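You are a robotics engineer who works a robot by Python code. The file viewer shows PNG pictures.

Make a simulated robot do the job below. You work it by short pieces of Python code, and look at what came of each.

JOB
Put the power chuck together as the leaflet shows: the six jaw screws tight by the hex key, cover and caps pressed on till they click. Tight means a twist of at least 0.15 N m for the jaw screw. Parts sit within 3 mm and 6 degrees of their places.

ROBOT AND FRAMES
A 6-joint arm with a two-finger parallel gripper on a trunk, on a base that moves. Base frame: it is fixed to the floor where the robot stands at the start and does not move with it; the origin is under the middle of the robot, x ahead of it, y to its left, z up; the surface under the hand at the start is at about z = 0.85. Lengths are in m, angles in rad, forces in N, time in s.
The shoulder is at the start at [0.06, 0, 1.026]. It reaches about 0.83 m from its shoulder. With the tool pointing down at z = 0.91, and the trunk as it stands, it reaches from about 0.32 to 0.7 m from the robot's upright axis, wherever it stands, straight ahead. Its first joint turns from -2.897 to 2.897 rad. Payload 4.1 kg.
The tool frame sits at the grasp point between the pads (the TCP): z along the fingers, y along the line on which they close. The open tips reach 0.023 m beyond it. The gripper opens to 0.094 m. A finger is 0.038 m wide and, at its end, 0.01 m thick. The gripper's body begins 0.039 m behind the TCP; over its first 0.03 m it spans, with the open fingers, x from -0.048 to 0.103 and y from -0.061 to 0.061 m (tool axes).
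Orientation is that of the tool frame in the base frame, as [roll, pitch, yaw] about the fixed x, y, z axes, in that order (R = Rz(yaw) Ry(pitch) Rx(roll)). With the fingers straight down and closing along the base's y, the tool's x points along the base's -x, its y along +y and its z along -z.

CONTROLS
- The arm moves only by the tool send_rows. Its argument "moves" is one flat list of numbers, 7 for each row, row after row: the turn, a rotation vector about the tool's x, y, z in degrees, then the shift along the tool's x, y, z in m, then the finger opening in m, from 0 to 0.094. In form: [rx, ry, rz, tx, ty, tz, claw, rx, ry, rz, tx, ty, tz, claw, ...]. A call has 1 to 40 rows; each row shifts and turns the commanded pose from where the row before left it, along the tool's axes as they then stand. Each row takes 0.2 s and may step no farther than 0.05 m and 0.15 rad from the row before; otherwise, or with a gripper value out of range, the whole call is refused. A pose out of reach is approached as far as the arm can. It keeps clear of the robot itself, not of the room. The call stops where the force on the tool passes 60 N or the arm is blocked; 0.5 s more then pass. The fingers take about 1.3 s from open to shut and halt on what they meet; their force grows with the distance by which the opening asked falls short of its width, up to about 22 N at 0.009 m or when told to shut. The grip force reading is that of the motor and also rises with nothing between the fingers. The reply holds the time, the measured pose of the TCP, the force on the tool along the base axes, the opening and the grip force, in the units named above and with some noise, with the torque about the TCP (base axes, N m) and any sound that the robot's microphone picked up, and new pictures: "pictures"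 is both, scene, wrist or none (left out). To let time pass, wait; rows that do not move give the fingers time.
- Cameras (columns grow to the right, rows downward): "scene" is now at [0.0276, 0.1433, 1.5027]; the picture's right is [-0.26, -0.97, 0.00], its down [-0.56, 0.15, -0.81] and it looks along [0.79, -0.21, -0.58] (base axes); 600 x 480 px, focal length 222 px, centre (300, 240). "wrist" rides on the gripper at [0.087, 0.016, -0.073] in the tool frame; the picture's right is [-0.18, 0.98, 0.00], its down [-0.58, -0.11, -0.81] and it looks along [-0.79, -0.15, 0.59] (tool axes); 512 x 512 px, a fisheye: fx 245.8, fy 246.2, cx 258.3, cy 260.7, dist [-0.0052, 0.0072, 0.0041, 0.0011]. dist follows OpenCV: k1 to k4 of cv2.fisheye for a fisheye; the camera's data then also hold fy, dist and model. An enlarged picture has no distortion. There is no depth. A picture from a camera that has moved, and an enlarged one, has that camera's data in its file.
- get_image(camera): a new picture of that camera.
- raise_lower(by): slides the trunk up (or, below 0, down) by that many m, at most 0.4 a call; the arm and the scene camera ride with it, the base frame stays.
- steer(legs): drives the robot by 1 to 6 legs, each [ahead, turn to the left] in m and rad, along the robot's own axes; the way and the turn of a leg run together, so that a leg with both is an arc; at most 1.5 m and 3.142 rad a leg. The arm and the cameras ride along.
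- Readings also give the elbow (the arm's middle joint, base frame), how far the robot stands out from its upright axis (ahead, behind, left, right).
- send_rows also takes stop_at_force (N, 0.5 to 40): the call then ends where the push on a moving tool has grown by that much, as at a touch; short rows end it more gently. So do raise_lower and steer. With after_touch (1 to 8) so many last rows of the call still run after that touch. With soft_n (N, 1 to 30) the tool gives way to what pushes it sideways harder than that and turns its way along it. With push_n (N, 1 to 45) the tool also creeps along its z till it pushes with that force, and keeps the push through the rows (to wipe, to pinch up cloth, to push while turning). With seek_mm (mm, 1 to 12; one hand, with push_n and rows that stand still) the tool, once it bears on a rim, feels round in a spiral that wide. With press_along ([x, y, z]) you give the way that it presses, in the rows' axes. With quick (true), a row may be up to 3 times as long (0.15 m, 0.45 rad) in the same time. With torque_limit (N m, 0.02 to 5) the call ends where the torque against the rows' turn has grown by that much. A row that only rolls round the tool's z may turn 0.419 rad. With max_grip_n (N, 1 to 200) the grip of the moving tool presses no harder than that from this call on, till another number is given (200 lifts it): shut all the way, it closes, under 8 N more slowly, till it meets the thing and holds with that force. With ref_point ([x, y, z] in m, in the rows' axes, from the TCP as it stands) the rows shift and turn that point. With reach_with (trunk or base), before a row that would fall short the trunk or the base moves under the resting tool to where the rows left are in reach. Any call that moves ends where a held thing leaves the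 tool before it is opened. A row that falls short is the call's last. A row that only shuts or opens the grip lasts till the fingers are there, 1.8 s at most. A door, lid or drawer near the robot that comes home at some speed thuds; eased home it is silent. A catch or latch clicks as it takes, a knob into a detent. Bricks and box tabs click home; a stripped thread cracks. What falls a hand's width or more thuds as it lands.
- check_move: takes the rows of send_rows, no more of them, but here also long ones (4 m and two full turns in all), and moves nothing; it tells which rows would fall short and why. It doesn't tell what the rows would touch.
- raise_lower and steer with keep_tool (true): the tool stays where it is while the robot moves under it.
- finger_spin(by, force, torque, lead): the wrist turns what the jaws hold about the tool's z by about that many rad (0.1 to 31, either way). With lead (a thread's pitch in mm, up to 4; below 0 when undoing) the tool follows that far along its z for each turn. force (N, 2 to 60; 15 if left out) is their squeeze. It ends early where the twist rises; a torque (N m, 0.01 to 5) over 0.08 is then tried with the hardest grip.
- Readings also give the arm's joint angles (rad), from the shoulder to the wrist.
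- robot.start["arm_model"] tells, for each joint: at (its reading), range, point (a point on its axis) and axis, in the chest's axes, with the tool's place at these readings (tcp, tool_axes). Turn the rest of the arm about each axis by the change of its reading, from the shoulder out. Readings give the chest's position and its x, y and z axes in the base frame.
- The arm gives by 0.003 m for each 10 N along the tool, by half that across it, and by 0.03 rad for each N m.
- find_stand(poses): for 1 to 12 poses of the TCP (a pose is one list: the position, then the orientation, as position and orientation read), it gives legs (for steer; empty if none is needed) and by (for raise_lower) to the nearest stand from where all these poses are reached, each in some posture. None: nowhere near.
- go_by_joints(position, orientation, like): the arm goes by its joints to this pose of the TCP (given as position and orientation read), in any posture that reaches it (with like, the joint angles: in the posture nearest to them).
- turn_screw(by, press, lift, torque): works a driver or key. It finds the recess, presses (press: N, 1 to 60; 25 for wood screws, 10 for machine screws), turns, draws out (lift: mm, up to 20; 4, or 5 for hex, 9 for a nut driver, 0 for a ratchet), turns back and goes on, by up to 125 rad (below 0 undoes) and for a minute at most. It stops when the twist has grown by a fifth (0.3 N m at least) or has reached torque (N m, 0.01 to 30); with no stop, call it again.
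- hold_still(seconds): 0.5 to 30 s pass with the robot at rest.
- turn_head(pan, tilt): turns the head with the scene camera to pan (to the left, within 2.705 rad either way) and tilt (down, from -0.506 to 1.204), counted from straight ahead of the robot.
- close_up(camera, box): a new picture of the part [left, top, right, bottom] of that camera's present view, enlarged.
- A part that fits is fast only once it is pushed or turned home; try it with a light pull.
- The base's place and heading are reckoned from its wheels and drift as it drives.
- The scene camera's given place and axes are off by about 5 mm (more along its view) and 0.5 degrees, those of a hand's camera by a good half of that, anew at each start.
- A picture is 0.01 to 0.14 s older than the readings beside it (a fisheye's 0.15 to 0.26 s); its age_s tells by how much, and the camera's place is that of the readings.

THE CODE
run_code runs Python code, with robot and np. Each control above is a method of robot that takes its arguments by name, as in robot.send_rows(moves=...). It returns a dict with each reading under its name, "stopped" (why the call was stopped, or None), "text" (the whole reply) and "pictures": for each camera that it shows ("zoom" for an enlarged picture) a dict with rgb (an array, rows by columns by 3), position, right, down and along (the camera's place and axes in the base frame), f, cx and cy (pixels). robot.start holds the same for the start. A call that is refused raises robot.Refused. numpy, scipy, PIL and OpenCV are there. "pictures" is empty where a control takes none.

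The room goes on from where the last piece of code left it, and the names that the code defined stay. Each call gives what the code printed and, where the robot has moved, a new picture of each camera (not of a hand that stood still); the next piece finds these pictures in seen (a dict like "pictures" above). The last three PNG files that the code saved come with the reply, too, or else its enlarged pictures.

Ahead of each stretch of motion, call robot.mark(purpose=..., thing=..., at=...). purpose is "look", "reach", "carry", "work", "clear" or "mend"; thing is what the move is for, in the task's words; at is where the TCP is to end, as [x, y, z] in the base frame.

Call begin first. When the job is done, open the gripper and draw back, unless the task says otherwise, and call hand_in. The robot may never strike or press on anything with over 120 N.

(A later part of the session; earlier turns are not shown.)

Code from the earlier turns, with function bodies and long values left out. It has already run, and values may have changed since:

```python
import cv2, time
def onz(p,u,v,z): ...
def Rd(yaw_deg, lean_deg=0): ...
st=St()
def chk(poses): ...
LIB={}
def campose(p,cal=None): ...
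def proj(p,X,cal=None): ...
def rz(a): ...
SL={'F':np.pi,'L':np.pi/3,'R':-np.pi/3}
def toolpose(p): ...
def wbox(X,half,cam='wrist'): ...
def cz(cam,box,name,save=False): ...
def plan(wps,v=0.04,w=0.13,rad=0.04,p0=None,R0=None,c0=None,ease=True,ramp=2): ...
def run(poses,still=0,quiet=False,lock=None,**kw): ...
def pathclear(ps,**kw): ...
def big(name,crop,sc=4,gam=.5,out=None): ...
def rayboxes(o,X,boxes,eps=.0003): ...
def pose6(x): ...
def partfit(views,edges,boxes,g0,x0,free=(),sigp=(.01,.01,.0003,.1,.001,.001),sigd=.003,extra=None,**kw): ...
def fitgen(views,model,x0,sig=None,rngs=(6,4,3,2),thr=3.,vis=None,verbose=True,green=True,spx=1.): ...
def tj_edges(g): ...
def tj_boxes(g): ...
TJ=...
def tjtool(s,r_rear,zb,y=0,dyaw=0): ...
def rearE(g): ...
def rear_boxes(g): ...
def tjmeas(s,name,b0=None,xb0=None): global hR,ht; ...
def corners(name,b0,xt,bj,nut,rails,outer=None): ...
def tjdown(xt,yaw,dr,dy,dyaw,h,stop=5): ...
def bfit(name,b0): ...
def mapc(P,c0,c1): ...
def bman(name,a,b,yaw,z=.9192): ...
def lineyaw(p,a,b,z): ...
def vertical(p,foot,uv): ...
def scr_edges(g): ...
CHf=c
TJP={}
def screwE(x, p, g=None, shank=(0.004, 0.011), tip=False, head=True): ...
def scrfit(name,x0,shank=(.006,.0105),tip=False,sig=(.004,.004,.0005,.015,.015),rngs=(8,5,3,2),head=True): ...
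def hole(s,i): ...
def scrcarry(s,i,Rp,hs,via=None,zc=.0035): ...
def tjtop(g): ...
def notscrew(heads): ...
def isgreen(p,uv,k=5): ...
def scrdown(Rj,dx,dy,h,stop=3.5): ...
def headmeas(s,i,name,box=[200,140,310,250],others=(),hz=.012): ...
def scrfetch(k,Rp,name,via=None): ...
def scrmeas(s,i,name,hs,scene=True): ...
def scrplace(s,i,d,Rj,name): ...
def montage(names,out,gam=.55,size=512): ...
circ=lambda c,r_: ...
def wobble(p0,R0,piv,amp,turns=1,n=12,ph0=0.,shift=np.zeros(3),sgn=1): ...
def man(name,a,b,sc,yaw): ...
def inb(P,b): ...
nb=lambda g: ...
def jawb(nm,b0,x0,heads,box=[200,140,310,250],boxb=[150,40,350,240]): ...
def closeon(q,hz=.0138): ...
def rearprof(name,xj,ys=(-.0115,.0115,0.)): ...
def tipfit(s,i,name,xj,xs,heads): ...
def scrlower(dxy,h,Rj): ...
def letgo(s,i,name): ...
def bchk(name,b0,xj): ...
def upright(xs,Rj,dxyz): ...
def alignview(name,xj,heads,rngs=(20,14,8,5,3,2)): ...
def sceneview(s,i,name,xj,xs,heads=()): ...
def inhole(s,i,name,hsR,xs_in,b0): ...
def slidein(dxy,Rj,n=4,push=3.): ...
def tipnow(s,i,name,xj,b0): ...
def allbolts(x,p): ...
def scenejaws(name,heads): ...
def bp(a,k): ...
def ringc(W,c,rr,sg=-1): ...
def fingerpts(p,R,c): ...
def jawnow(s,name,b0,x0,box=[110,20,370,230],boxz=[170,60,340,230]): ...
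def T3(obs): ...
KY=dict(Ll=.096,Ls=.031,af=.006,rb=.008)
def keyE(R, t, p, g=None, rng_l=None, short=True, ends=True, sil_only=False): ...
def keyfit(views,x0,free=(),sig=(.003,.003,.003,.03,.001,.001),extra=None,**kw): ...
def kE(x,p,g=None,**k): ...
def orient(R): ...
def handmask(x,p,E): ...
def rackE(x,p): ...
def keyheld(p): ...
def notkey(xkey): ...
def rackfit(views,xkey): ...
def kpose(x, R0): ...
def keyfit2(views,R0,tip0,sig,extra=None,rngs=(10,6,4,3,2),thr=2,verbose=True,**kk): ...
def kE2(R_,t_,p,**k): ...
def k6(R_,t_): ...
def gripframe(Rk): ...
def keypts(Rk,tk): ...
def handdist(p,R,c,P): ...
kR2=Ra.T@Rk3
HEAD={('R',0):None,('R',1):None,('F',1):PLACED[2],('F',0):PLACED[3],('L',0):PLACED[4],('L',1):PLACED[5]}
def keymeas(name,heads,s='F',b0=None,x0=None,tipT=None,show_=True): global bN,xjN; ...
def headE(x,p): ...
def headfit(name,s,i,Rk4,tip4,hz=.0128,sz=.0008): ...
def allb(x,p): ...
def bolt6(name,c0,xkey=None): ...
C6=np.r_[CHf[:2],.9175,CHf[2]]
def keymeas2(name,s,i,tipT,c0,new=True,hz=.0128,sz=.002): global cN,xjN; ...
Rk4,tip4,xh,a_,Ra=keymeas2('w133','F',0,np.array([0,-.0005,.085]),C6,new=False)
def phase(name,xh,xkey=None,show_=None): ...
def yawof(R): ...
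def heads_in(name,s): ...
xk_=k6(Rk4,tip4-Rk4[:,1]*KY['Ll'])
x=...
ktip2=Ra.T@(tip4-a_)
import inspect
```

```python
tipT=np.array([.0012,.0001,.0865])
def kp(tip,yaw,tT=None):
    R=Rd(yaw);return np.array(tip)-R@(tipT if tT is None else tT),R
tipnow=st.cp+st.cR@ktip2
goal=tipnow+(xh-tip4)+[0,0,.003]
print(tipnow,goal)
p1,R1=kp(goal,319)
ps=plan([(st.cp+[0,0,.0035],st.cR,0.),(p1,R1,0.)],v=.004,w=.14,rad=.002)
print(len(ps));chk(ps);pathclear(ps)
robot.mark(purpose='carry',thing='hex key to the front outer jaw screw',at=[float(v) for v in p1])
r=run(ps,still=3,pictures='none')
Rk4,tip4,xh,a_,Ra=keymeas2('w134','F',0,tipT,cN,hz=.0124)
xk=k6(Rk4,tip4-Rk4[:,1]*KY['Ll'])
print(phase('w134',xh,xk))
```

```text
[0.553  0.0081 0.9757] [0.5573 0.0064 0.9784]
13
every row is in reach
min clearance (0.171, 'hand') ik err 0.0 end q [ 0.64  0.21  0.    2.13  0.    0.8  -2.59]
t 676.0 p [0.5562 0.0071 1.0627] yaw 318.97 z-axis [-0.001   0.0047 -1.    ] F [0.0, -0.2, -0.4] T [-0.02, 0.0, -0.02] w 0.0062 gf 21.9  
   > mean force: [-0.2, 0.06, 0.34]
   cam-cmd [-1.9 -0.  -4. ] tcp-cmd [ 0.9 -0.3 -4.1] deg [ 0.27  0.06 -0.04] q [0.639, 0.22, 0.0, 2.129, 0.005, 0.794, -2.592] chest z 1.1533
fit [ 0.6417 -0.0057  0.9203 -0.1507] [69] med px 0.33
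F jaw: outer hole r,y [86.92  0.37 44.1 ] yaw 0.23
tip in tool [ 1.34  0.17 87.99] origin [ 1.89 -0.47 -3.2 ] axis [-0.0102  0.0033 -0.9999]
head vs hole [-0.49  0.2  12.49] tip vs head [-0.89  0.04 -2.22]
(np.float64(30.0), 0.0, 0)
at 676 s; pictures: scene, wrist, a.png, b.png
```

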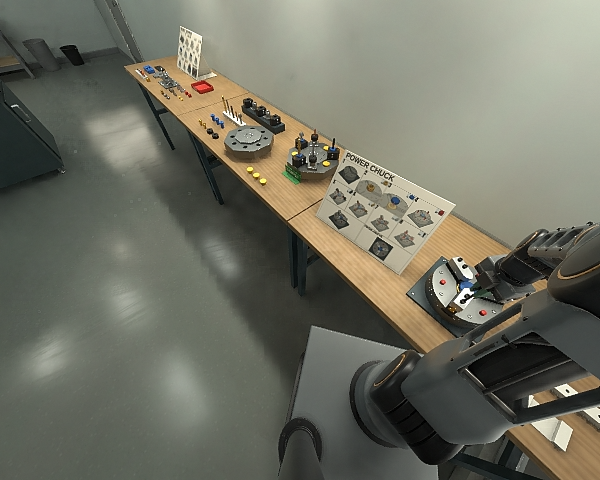

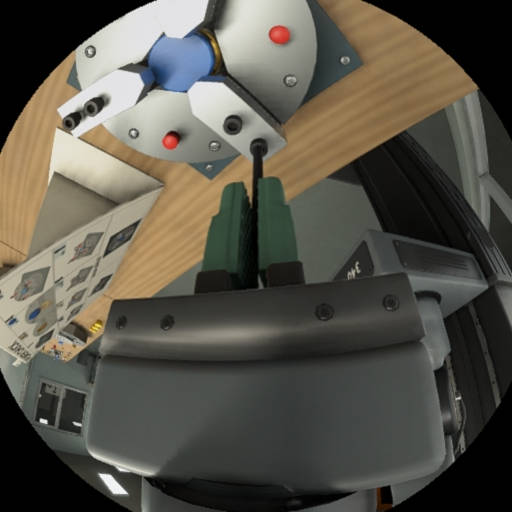

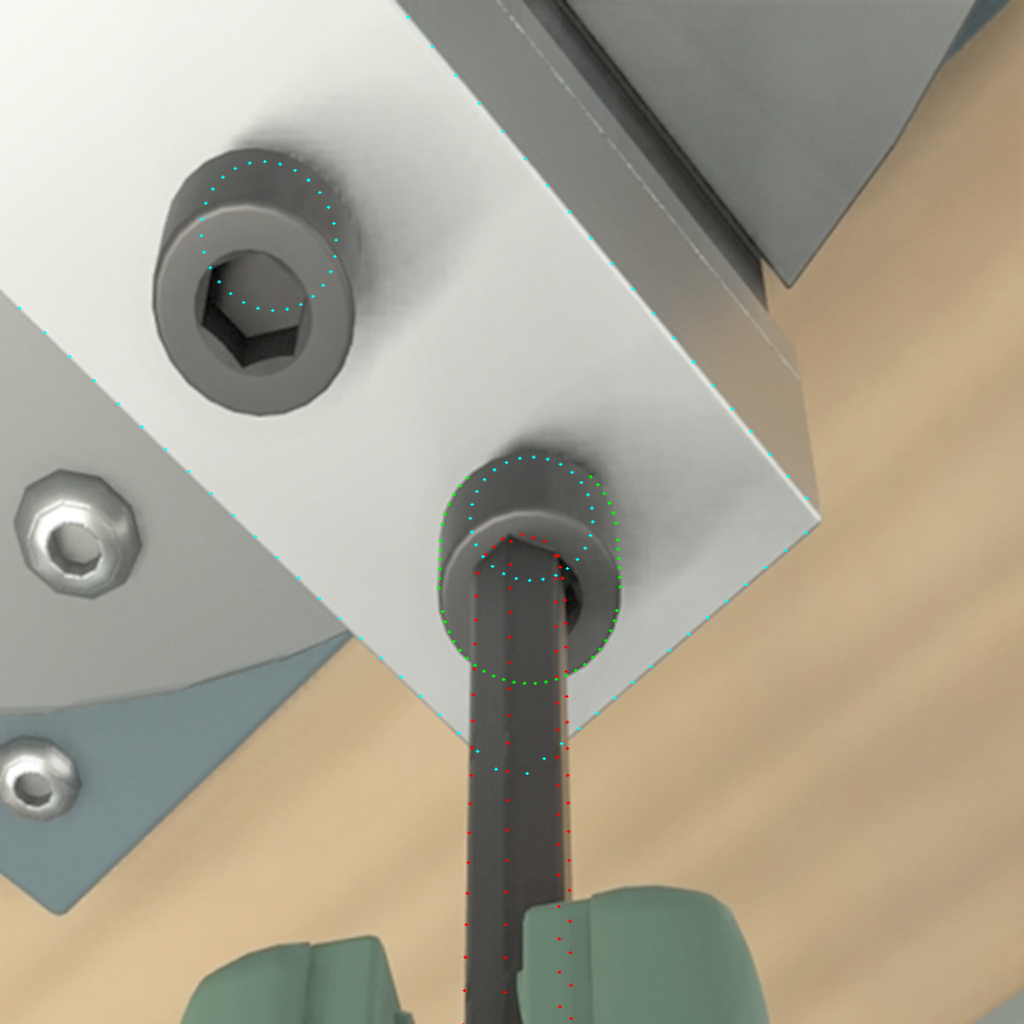

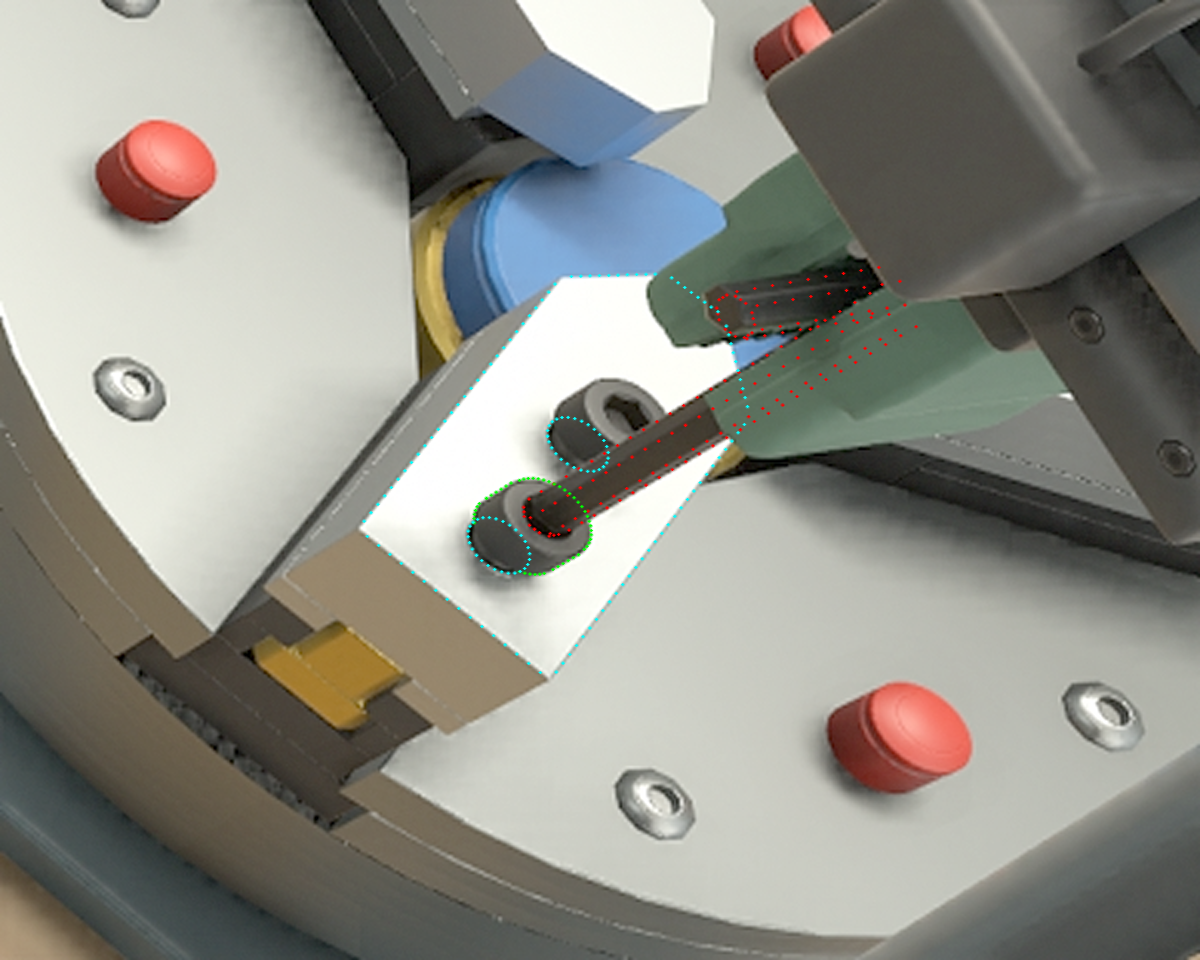

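```python
cz('wrist',[240,125,280,165],'w134z')
big('w134',[190,230,340,380],sc=6,gam=.5,out='c1')
p=LIB['w134s'];print(p['rgb'].shape)
big('w134s',[210,210,340,310],sc=8,gam=.5,out='c2')
print(st.cp,st.m,a_,tip4,xh)
```

```text
(480, 600, 3)
[0.5562 0.0071 1.0627] [0.556  0.0071 1.0608] [0.5562 0.0071 1.0627] [0.557  0.0065 0.9747] [0.5562 0.0067 0.9769]
at 676 s; pictures: c1.png, c2.png
```

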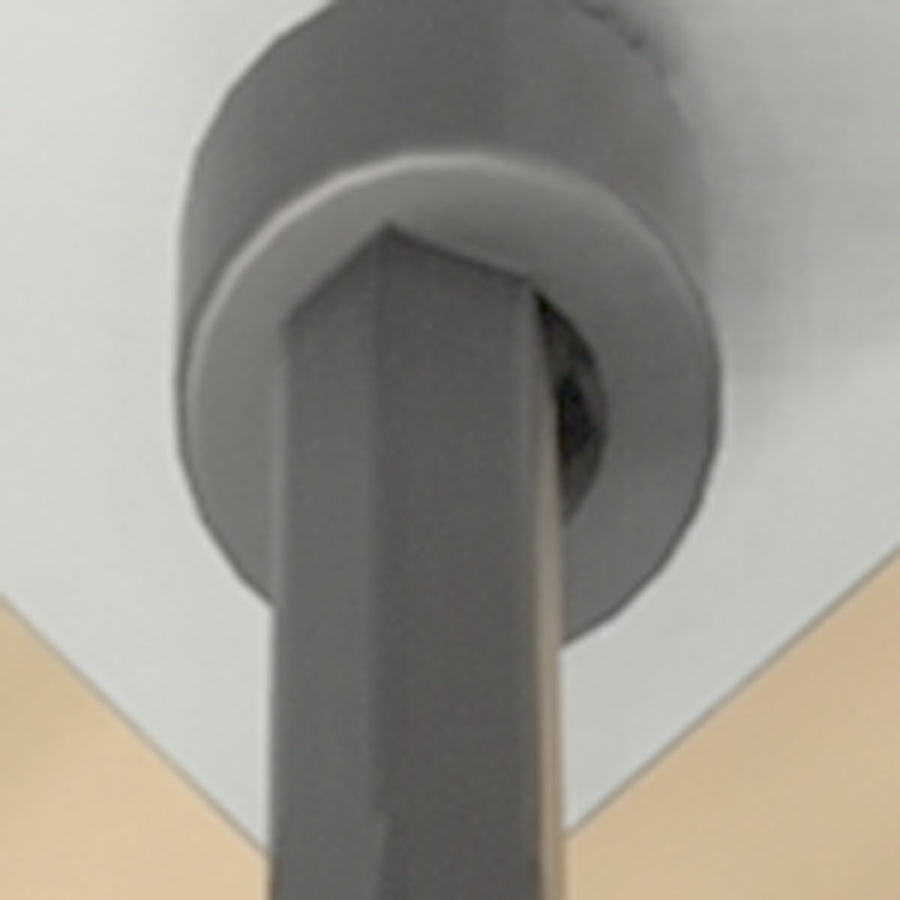

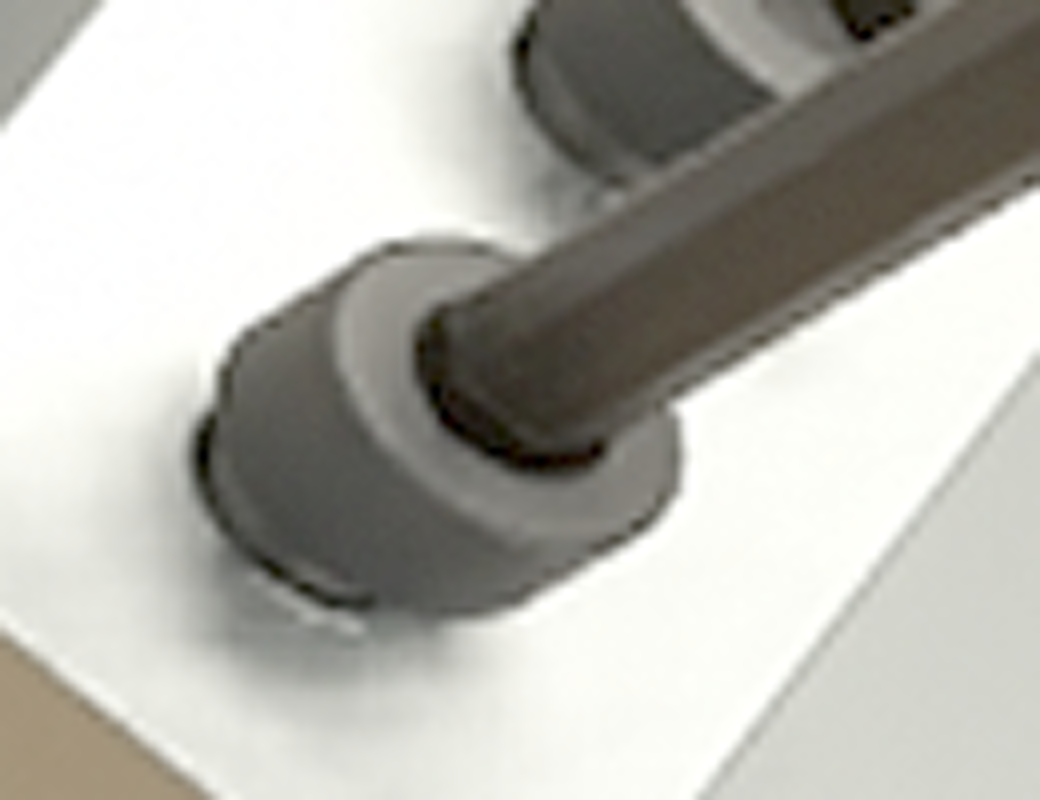

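```python
p=LIB['w134']
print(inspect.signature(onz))
V=np.array([onz(p,u/6+190-.42,v/6+230-.42,xh[2]) for u,v in [(285,322),(390,224),(530,280)]]) if len(inspect.signature(onz).parameters)>=4 else None
print(V)
cen=V[0]+V[2]-V[1]
print('centre',cen,'side',np.linalg.norm(V[0]-V[1]),np.linalg.norm(V[2]-V[1]),'vertex az',np.degrees(np.arctan2(*(V[1]-cen)[[1,0]])))
print('tip-head mm',(cen-xh)*1e3,'in tool',(cen-a_)@Ra*1e3)
print(proj(p,xh),(np.array([454,407])/6+[190,230]))
q=LIB['w134s']
print([k for k in LIB if k.startswith('w134')])
```

```text
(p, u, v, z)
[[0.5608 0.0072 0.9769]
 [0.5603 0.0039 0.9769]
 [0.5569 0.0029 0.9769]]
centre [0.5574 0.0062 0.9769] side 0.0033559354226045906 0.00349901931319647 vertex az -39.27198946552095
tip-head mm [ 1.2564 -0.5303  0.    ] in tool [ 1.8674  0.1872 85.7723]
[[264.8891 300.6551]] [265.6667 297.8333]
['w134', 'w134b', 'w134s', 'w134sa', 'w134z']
at 676 s; pictures: none, as the robot has not moved
```

```python
tipT=np.array([.00187,.00019,.0858]);KY['af']=.00585
def km(name,s,i,hz,sz=.0008,stz=.0003,new=True,jaw=True,pics=True):
    global xjN,cN,Rk4,tip4,xh,a_,Ra,tipM
    heads=[HEAD[(s,i)],HEAD[(s,1-i)]]
    if new: cz('wrist',[215,105,300,190],name);cz('wrist',[150,40,350,240],name+'b');cz('scene',wbox(heads[0]+[0,0,.015],26,'scene'),name+'s')
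    p=LIB[name];a_,Ra=toolpose(p);Rk_=Ra@kR2;tip_=a_+Ra@tipT;xk_=k6(Rk_,tip_-Rk_[:,1]*KY['Ll']);nk=notkey(xk_);ns=notscrew(heads)
    cN=bolt6(name+'b',cN,xk_);x0=TJP[s].copy();x0[2]=cN[2]+.0449-TJ['H'];x0[4:]=0
    xjN,_=partfit([name,name+'b'],tjtop,tj_boxes,TJ,x0,rngs=(20,14,8,6,4,2),sigp=(.004,.004,.0004,.03,.001,.001),thr=1.5,extra=lambda x,p,E:ns(x,p,E)&nk(x,p,E),verbose=False)
    R_,t_=pose6(xjN);Rs=rz(cN[3]+SL[s]);print(s,'jaw: outer hole r,y',np.round(((t_+R_@[TJ['x1'],0,TJ['H']]-cN[:3])@Rs)*1e3,2),'yaw %.2f'%np.degrees((xjN[3]-cN[3]-SL[s]+np.pi)%(2*np.pi)-np.pi))
    va=alignview(name+'s',xjN,heads)
    Rk4,tk4,tip4=keyfit2([name],Rk_,tip_,(.002,.002,stz,.02,.02,.02),rngs=(12,8,5,3,2),sil_only=True,short=False,rng_l=(.04,.0895),verbose=False)
    tipM=(tip4-a_)@Ra
    print('tip in tool',np.round(tipM*1e3,2),'origin',np.round((tk4-a_)@Ra*1e3,2),'axis',np.round(Rk4[:,1],4))
    xh=headfit(name,s,i,Rk4,tip4,hz,sz);print('tip-head world',np.round((tip4-xh)*1e3,2),'tool',np.round((tip4-xh)@Ra*1e3,2))
km('w134','F',0,.0125,new=False)
```

```text
fit [ 0.6417 -0.0057  0.9204 -0.1508] [69] med px 0.3
F jaw: outer hole r,y [86.93  0.38 44.09] yaw 0.24
tip in tool [ 2.01  0.17 85.79] origin [ 2.28 -0.1  -5.41] axis [-0.0052  0.0044 -1.    ]
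head vs hole [-0.49  0.2  12.48] tip vs head [-1.45  0.4  -0.03]
tip-head world [ 1.38 -0.61 -0.03] tool [ 1.44 -0.44  0.02]
at 676 s; pictures: a.png, b.png
```

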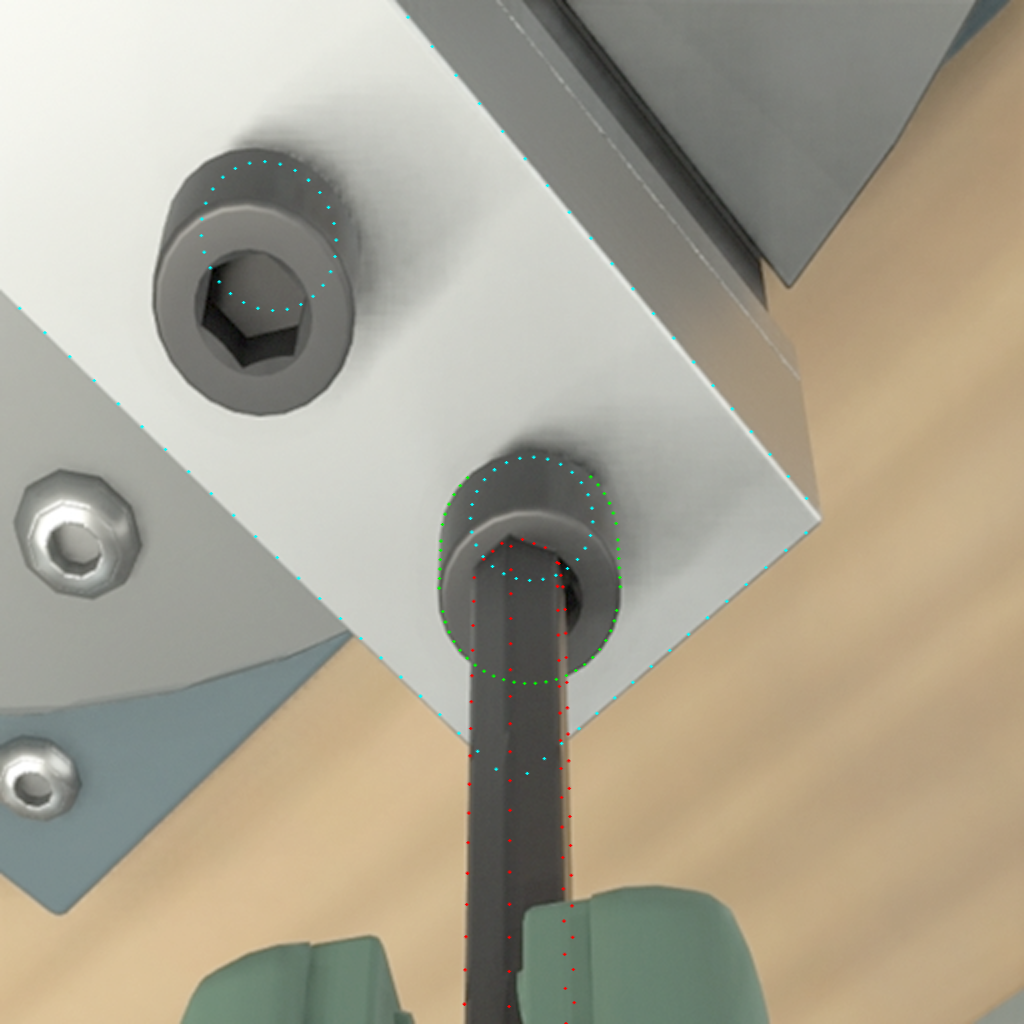

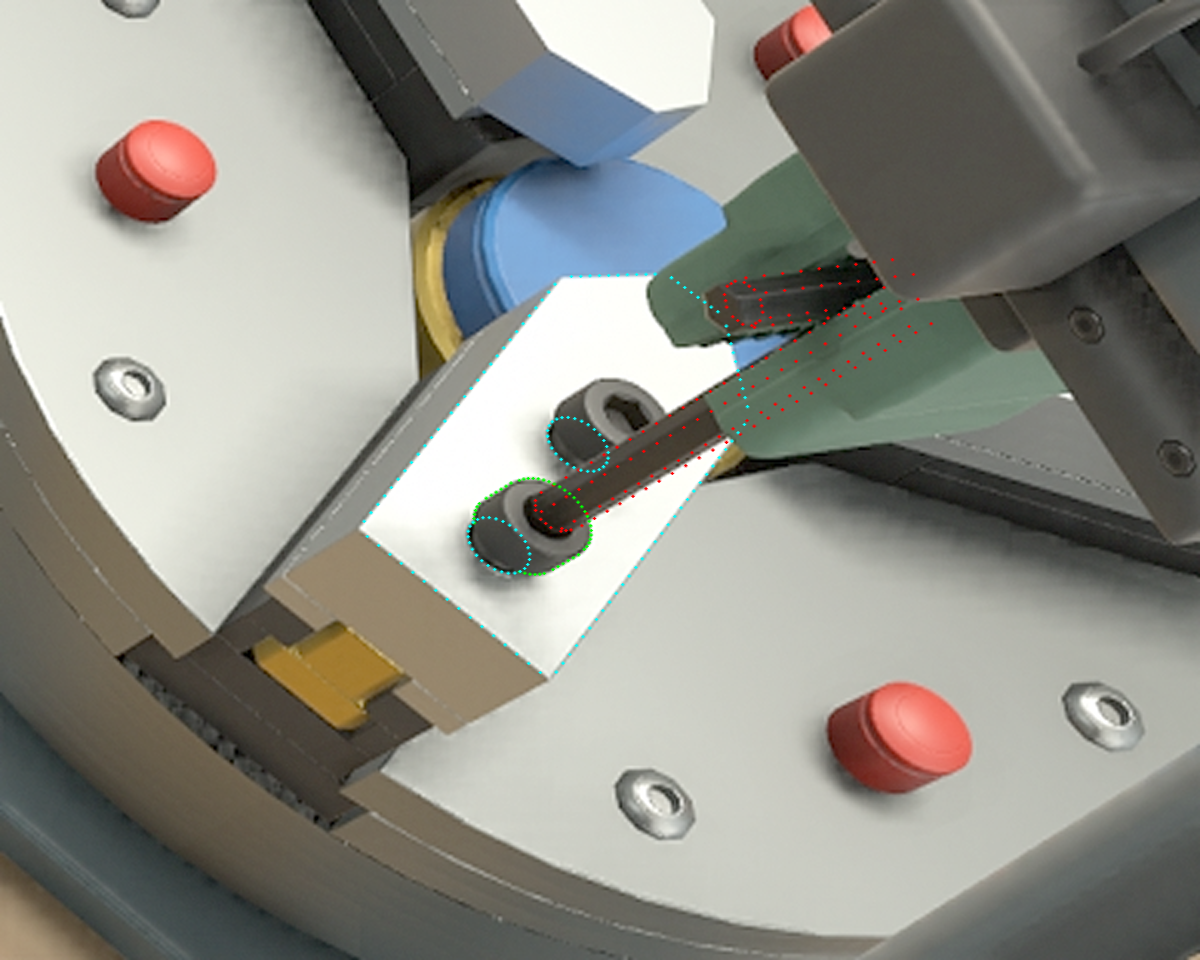

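```python
tipT=tipM.copy()
d=xh-tip4;d[2]=0
robot.mark(purpose='work',thing='hex key into the front outer jaw screw',at=[float(v) for v in st.cp+d-[0,0,.004]])
r=run([(st.cp+d*.5,st.cR,0.),(st.cp+d,st.cR,0.)],still=3,pictures='none')
km('w135','F',0,.0125)
big('w135',[190,230,340,380],sc=6,gam=.5,out='c1')
```

```text
t 677.1 p [0.5548 0.0077 1.0627] yaw 318.98 z-axis [-0.0006  0.0052 -1.    ] F [1.2, -0.2, 0.2] T [0.01, -0.01, 0.03] w 0.0062 gf 22.5  
   > mean force: [0.03, 0.06, -0.19]
   cam-cmd [-0.9  0.7 -1.4] tcp-cmd [ 1.1  1.  -0.4] deg [ 0.22  0.02 -0.01] q [0.639, 0.215, 0.0, 2.136, 0.005, 0.792, -2.592] chest z 1.1533
fit [ 0.6422 -0.0052  0.9202 -0.1492] [69] med px 0.35
F jaw: outer hole r,y [86.94  0.41 44.22] yaw 0.21
tip in tool [ 2.72  0.2  85.78] origin [ 2.87  0.19 -5.42] axis [-0.0019  0.0062 -1.    ]
head vs hole [-0.51  0.21 12.48] tip vs head [-0.14  0.77 -0.03]
tip-head world [ 0.03 -0.78 -0.03] tool [0.53 0.57 0.02]
at 677 s; pictures: scene, wrist, a.png, b.png, c1.png
```

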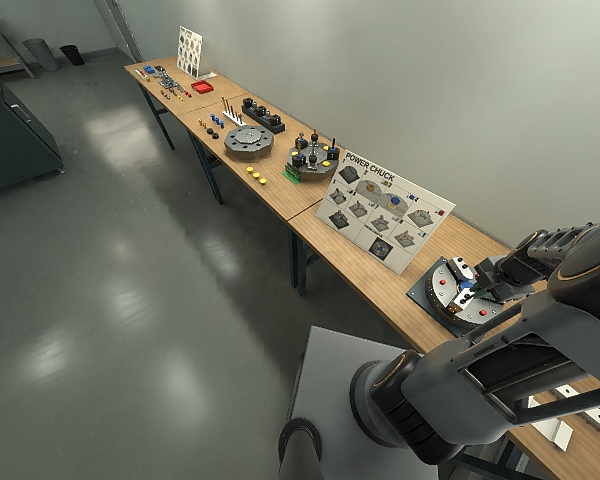

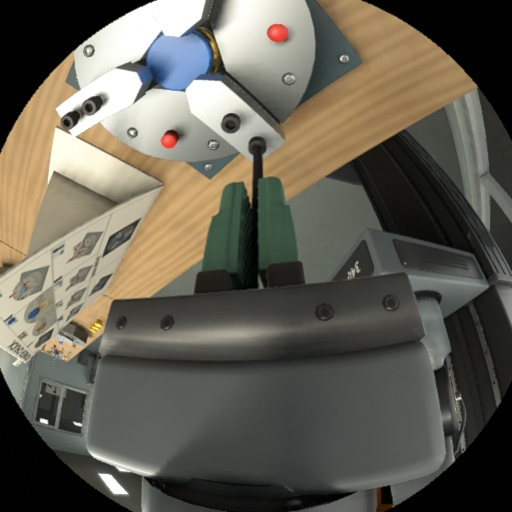

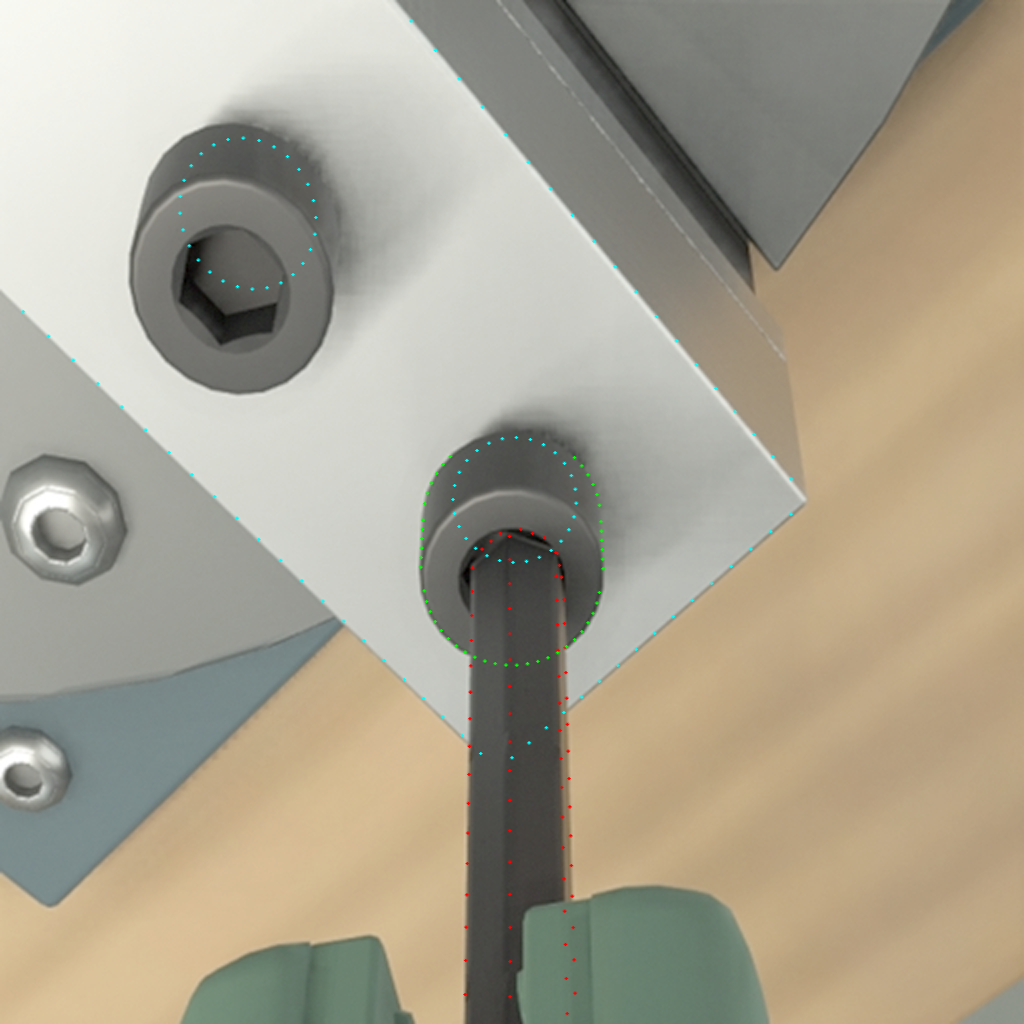

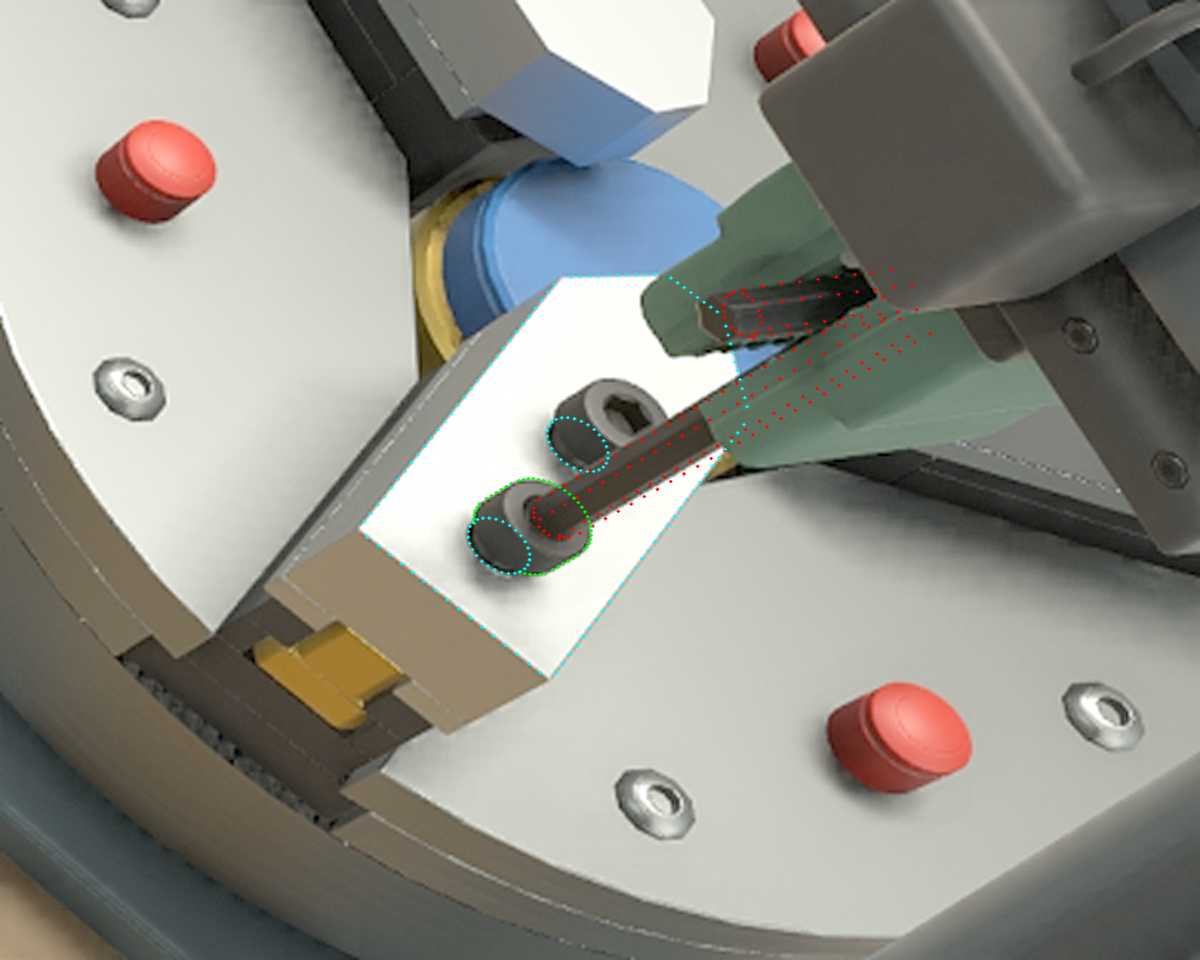

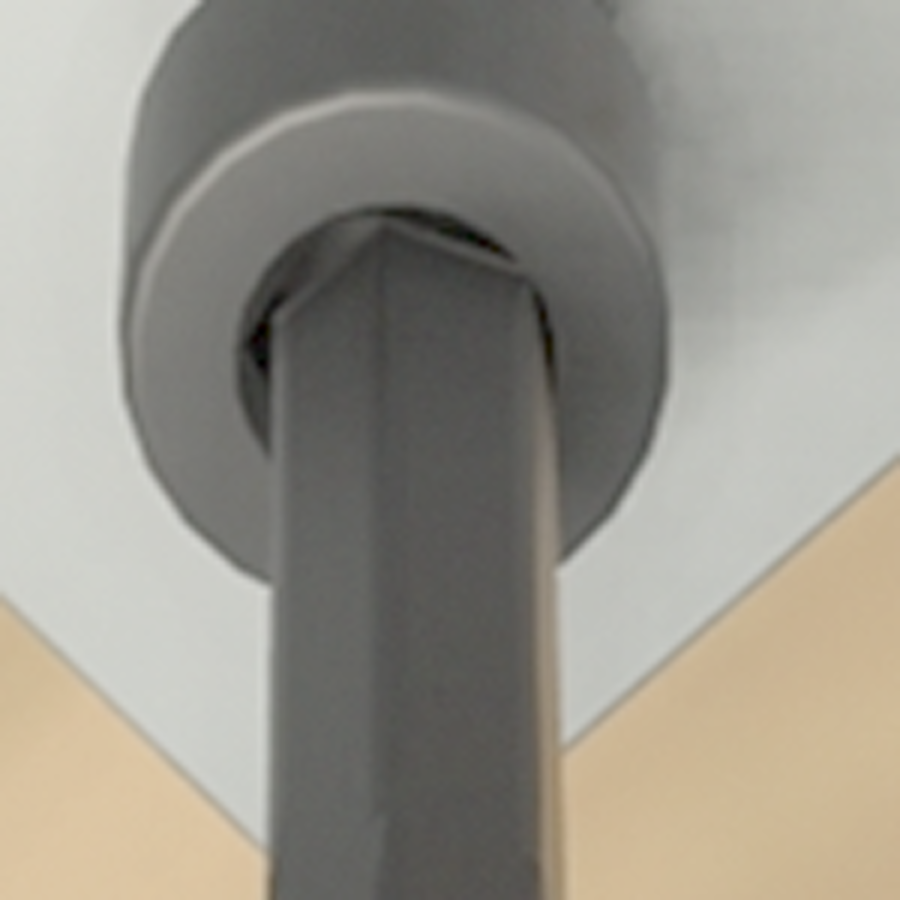

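```python
tipT=np.array([.0020,.00017,.0858])
z0=st.cp[2]
d=st.cR@np.array([0,-.0003,0])
r=run([(st.cp+d,st.cR,0.)],still=7,push_n=3,pictures='none')
print('sank',(z0-st.cp[2])*1e3)
cz('wrist',[215,105,300,190],'w136');big('w136',[190,230,340,380],sc=6,gam=.5,out='c1')
cz('scene',wbox(HEAD[('F',0)]+[0,0,.015],26,'scene'),'w136s');big('w136s',[210,210,340,310],sc=8,gam=.5,out='c2')
```

```text
t 678.9 p [0.5552 0.0087 1.0613] yaw 318.98 z-axis [ 0.0001  0.0054 -1.    ] F [-0.9, -0.2, 3.6] T [0.0, -0.03, 0.0] w 0.0062 gf 21.6  
   > mean force: [-0.05, 0.32, 2.75]
   cam-cmd [-0.9  0.7 -1.8] tcp-cmd [ 1.2  0.8 -0.9] deg [ 0.23 -0.02 -0.01] q [0.639, 0.216, 0.0, 2.136, 0.005, 0.789, -2.592] chest z 1.1533
sank 1.3652264336390108
at 679 s; pictures: scene, wrist, c1.png, c2.png
```

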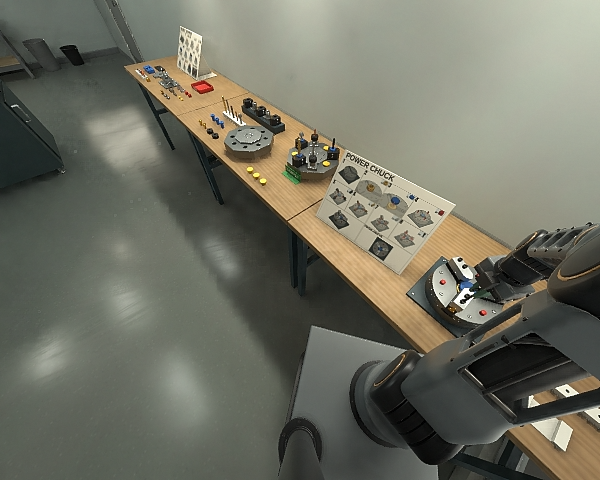

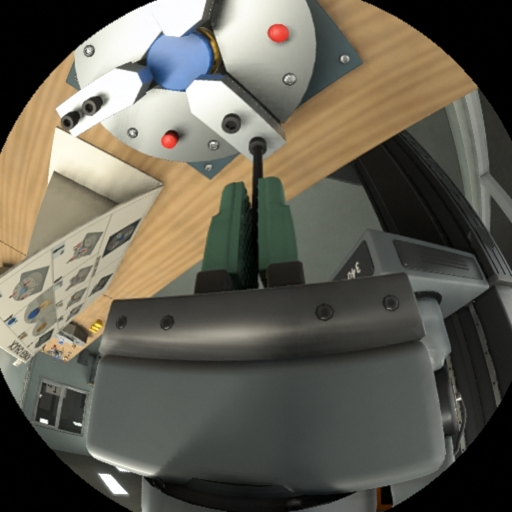

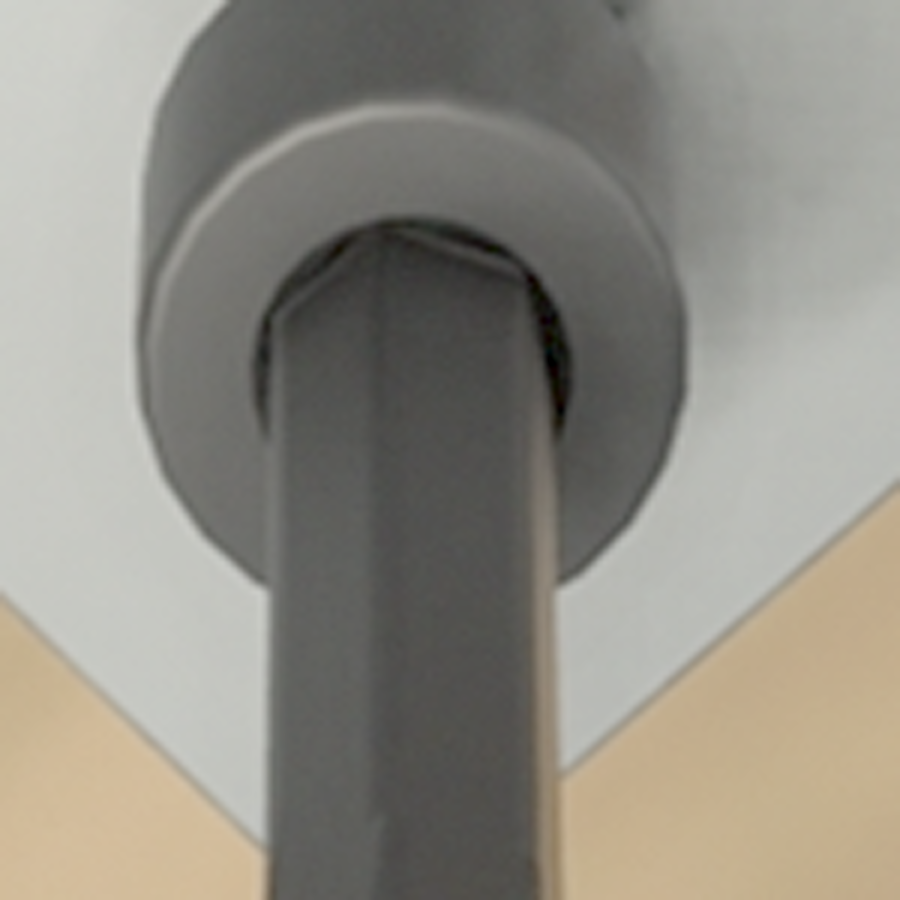

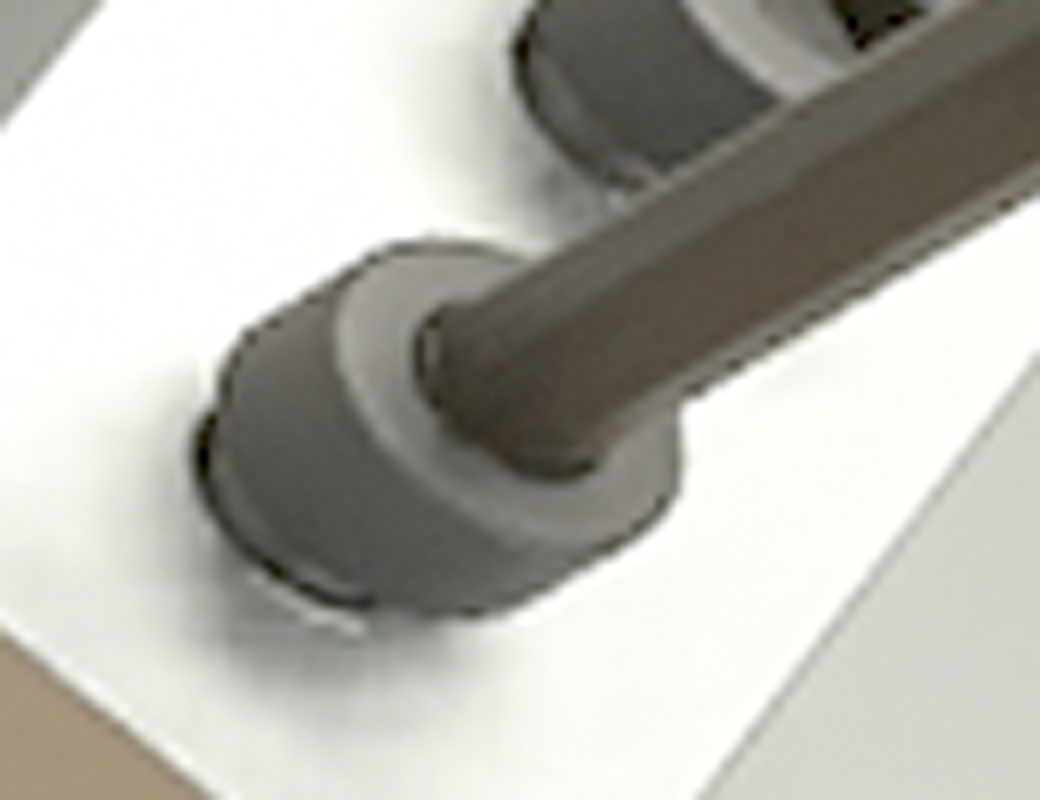

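```python
def arc(dyaw,step=8.4,dz=0.,shift=(0,0,0),ramp=True):
    # poses turning about the vertical through the key's tip
    tip=st.cp+st.cR@tipT;n=max(1,int(np.ceil(abs(dyaw)/step)))
    if ramp:
        while True:
            i=np.arange(n);sp=np.minimum(1,np.minimum(i+1,n-i)/2.)
            if abs(dyaw)/sp.sum()<=step: break
            n+=1
    else: sp=np.ones(n)
    f=np.cumsum(sp)/sp.sum();out=[]
    for u in f:
        R=rz(np.radians(dyaw*u))@st.cR;out.append((tip+np.array(shift)*u+[0,0,dz*u]-R@tipT,R,0.))
    return out
z1=st.cp[2]
r=run(arc(-38,step=4.5),still=3,push_n=3,pictures='none')
print('sank',(z0-st.cp[2])*1e3)
cz('wrist',[215,105,300,190],'w137');big('w137',[190,230,340,380],sc=6,gam=.5,out='c1')
cz('scene',wbox(HEAD[('F',0)]+[0,0,.015],26,'scene'),'w137s');big('w137s',[210,210,340,310],sc=8,gam=.5,out='c2')
```

```text
t 681.7 p [0.556  0.0083 1.0612] yaw 280.90 z-axis [-0.0024 -0.0026 -1.    ] F [0.9, 0.8, 3.5] T [0.02, -0.06, 0.04] w 0.0062 gf 22.0  
   > mean force: [0.27, 0.38, 3.49]
   cam-cmd [-1.  -0.8  0.6] tcp-cmd [ 0.4 -1.1 -0.8] deg [-0.22  0.18 -0.09] q [0.63, 0.22, 0.0, 2.131, -0.005, 0.792, -1.913] chest z 1.1533
sank 1.4630043769829904
at 682 s; pictures: scene, wrist, c1.png, c2.png
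```

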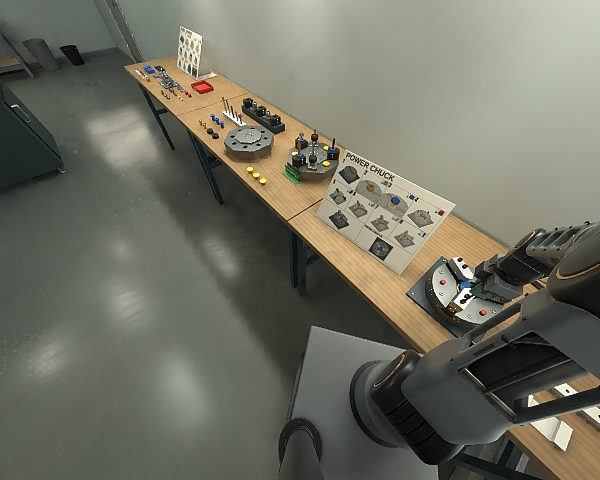

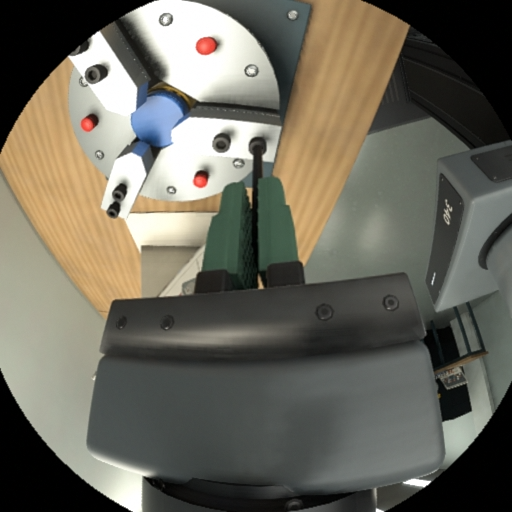

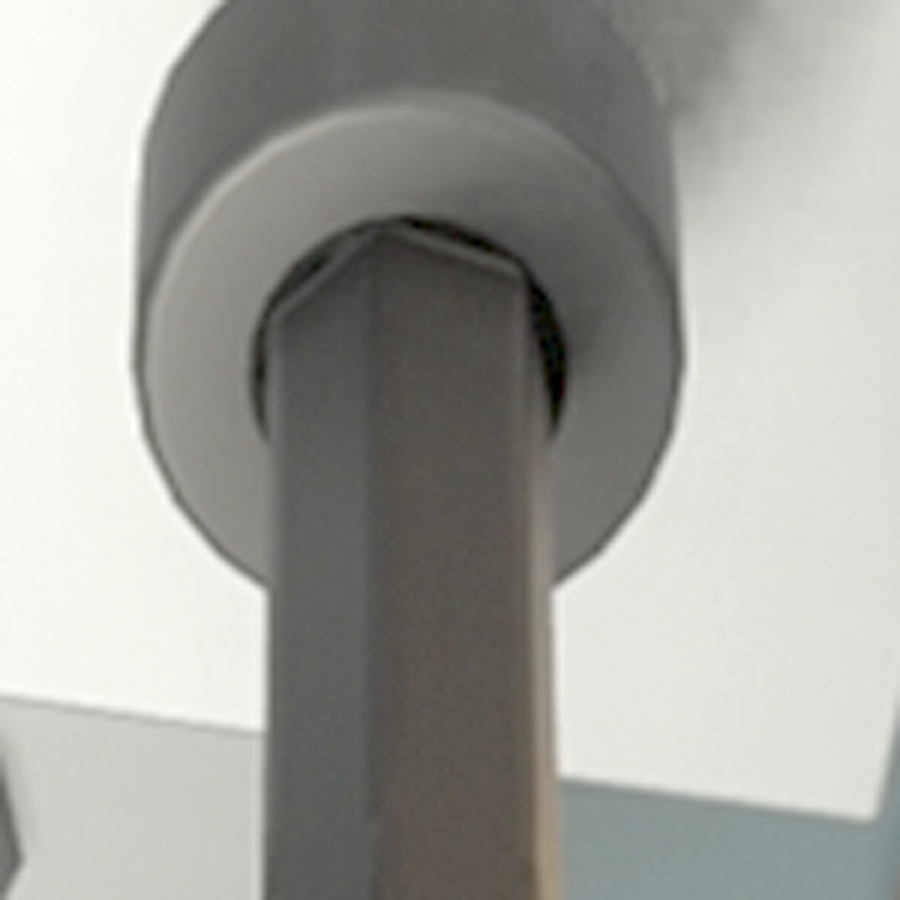

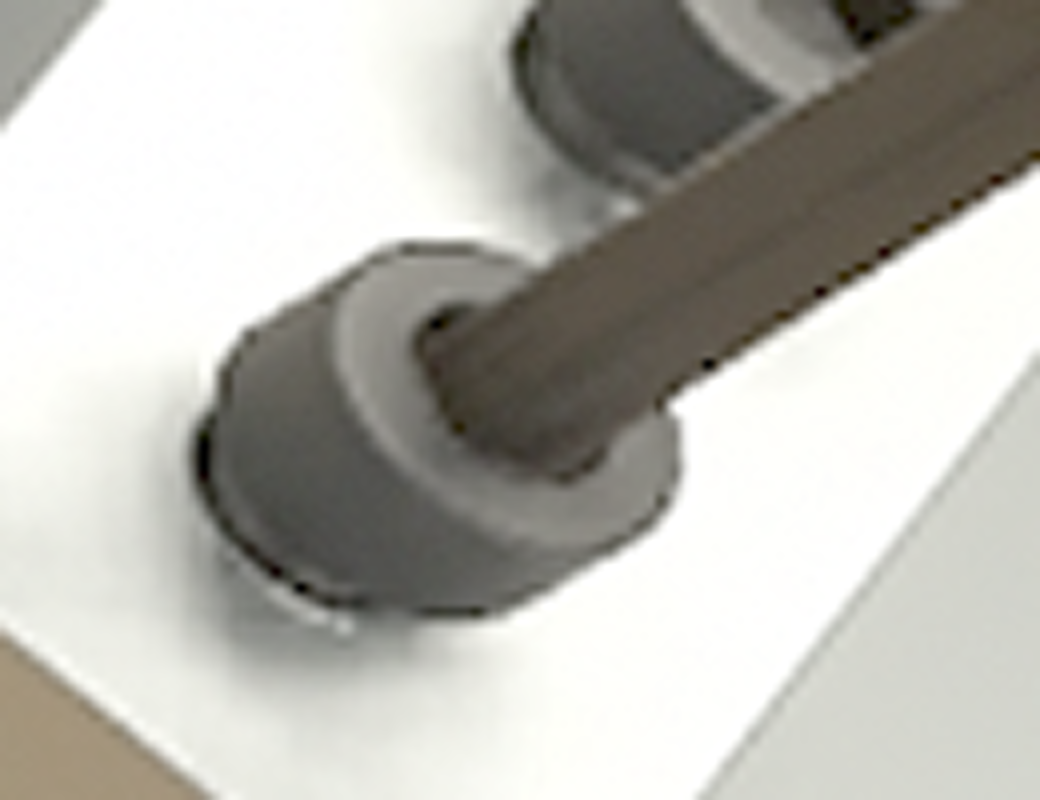

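```python
robot.mark(purpose='work',thing='hex key into the front outer jaw screw',at=[float(v) for v in st.cp+[0,0,.004]])
ps=[(st.cp+[0,0,.002],st.cR,0.),(st.cp+[0,0,.004],st.cR,0.)]
ps+=[(p+[0,0,.004],R,c) for p,R,c in arc(22)]
r=run(ps,still=3,pictures='none')
cz('wrist',[215,105,300,190],'w138');big('w138',[190,200,340,350],sc=6,gam=.5,out='c1')
cz('scene',wbox(HEAD[('F',0)]+[0,0,.003],12,'scene'),'w138z');big('w138z',[150,120,450,360],sc=3,gam=.5,out='c2')
```

```text
t 683.6 p [0.5557 0.0081 1.0653] yaw 303.14 z-axis [-0.0062 -0.0007 -1.    ] F [0.0, 0.6, -2.0] T [-0.02, 0.01, 0.0] w 0.0062 gf 21.9  
   > mean force: [0.03, -0.12, -0.56]
   cam-cmd [ 0.7  0.2 -0.4] tcp-cmd [ 0.8 -0.3  0.6] deg [-0.12  0.36  0.15] q [0.634, 0.213, 0.0, 2.129, -0.003, 0.806, -2.306] chest z 1.1533
at 684 s; pictures: scene, wrist, c1.png, c2.png
```

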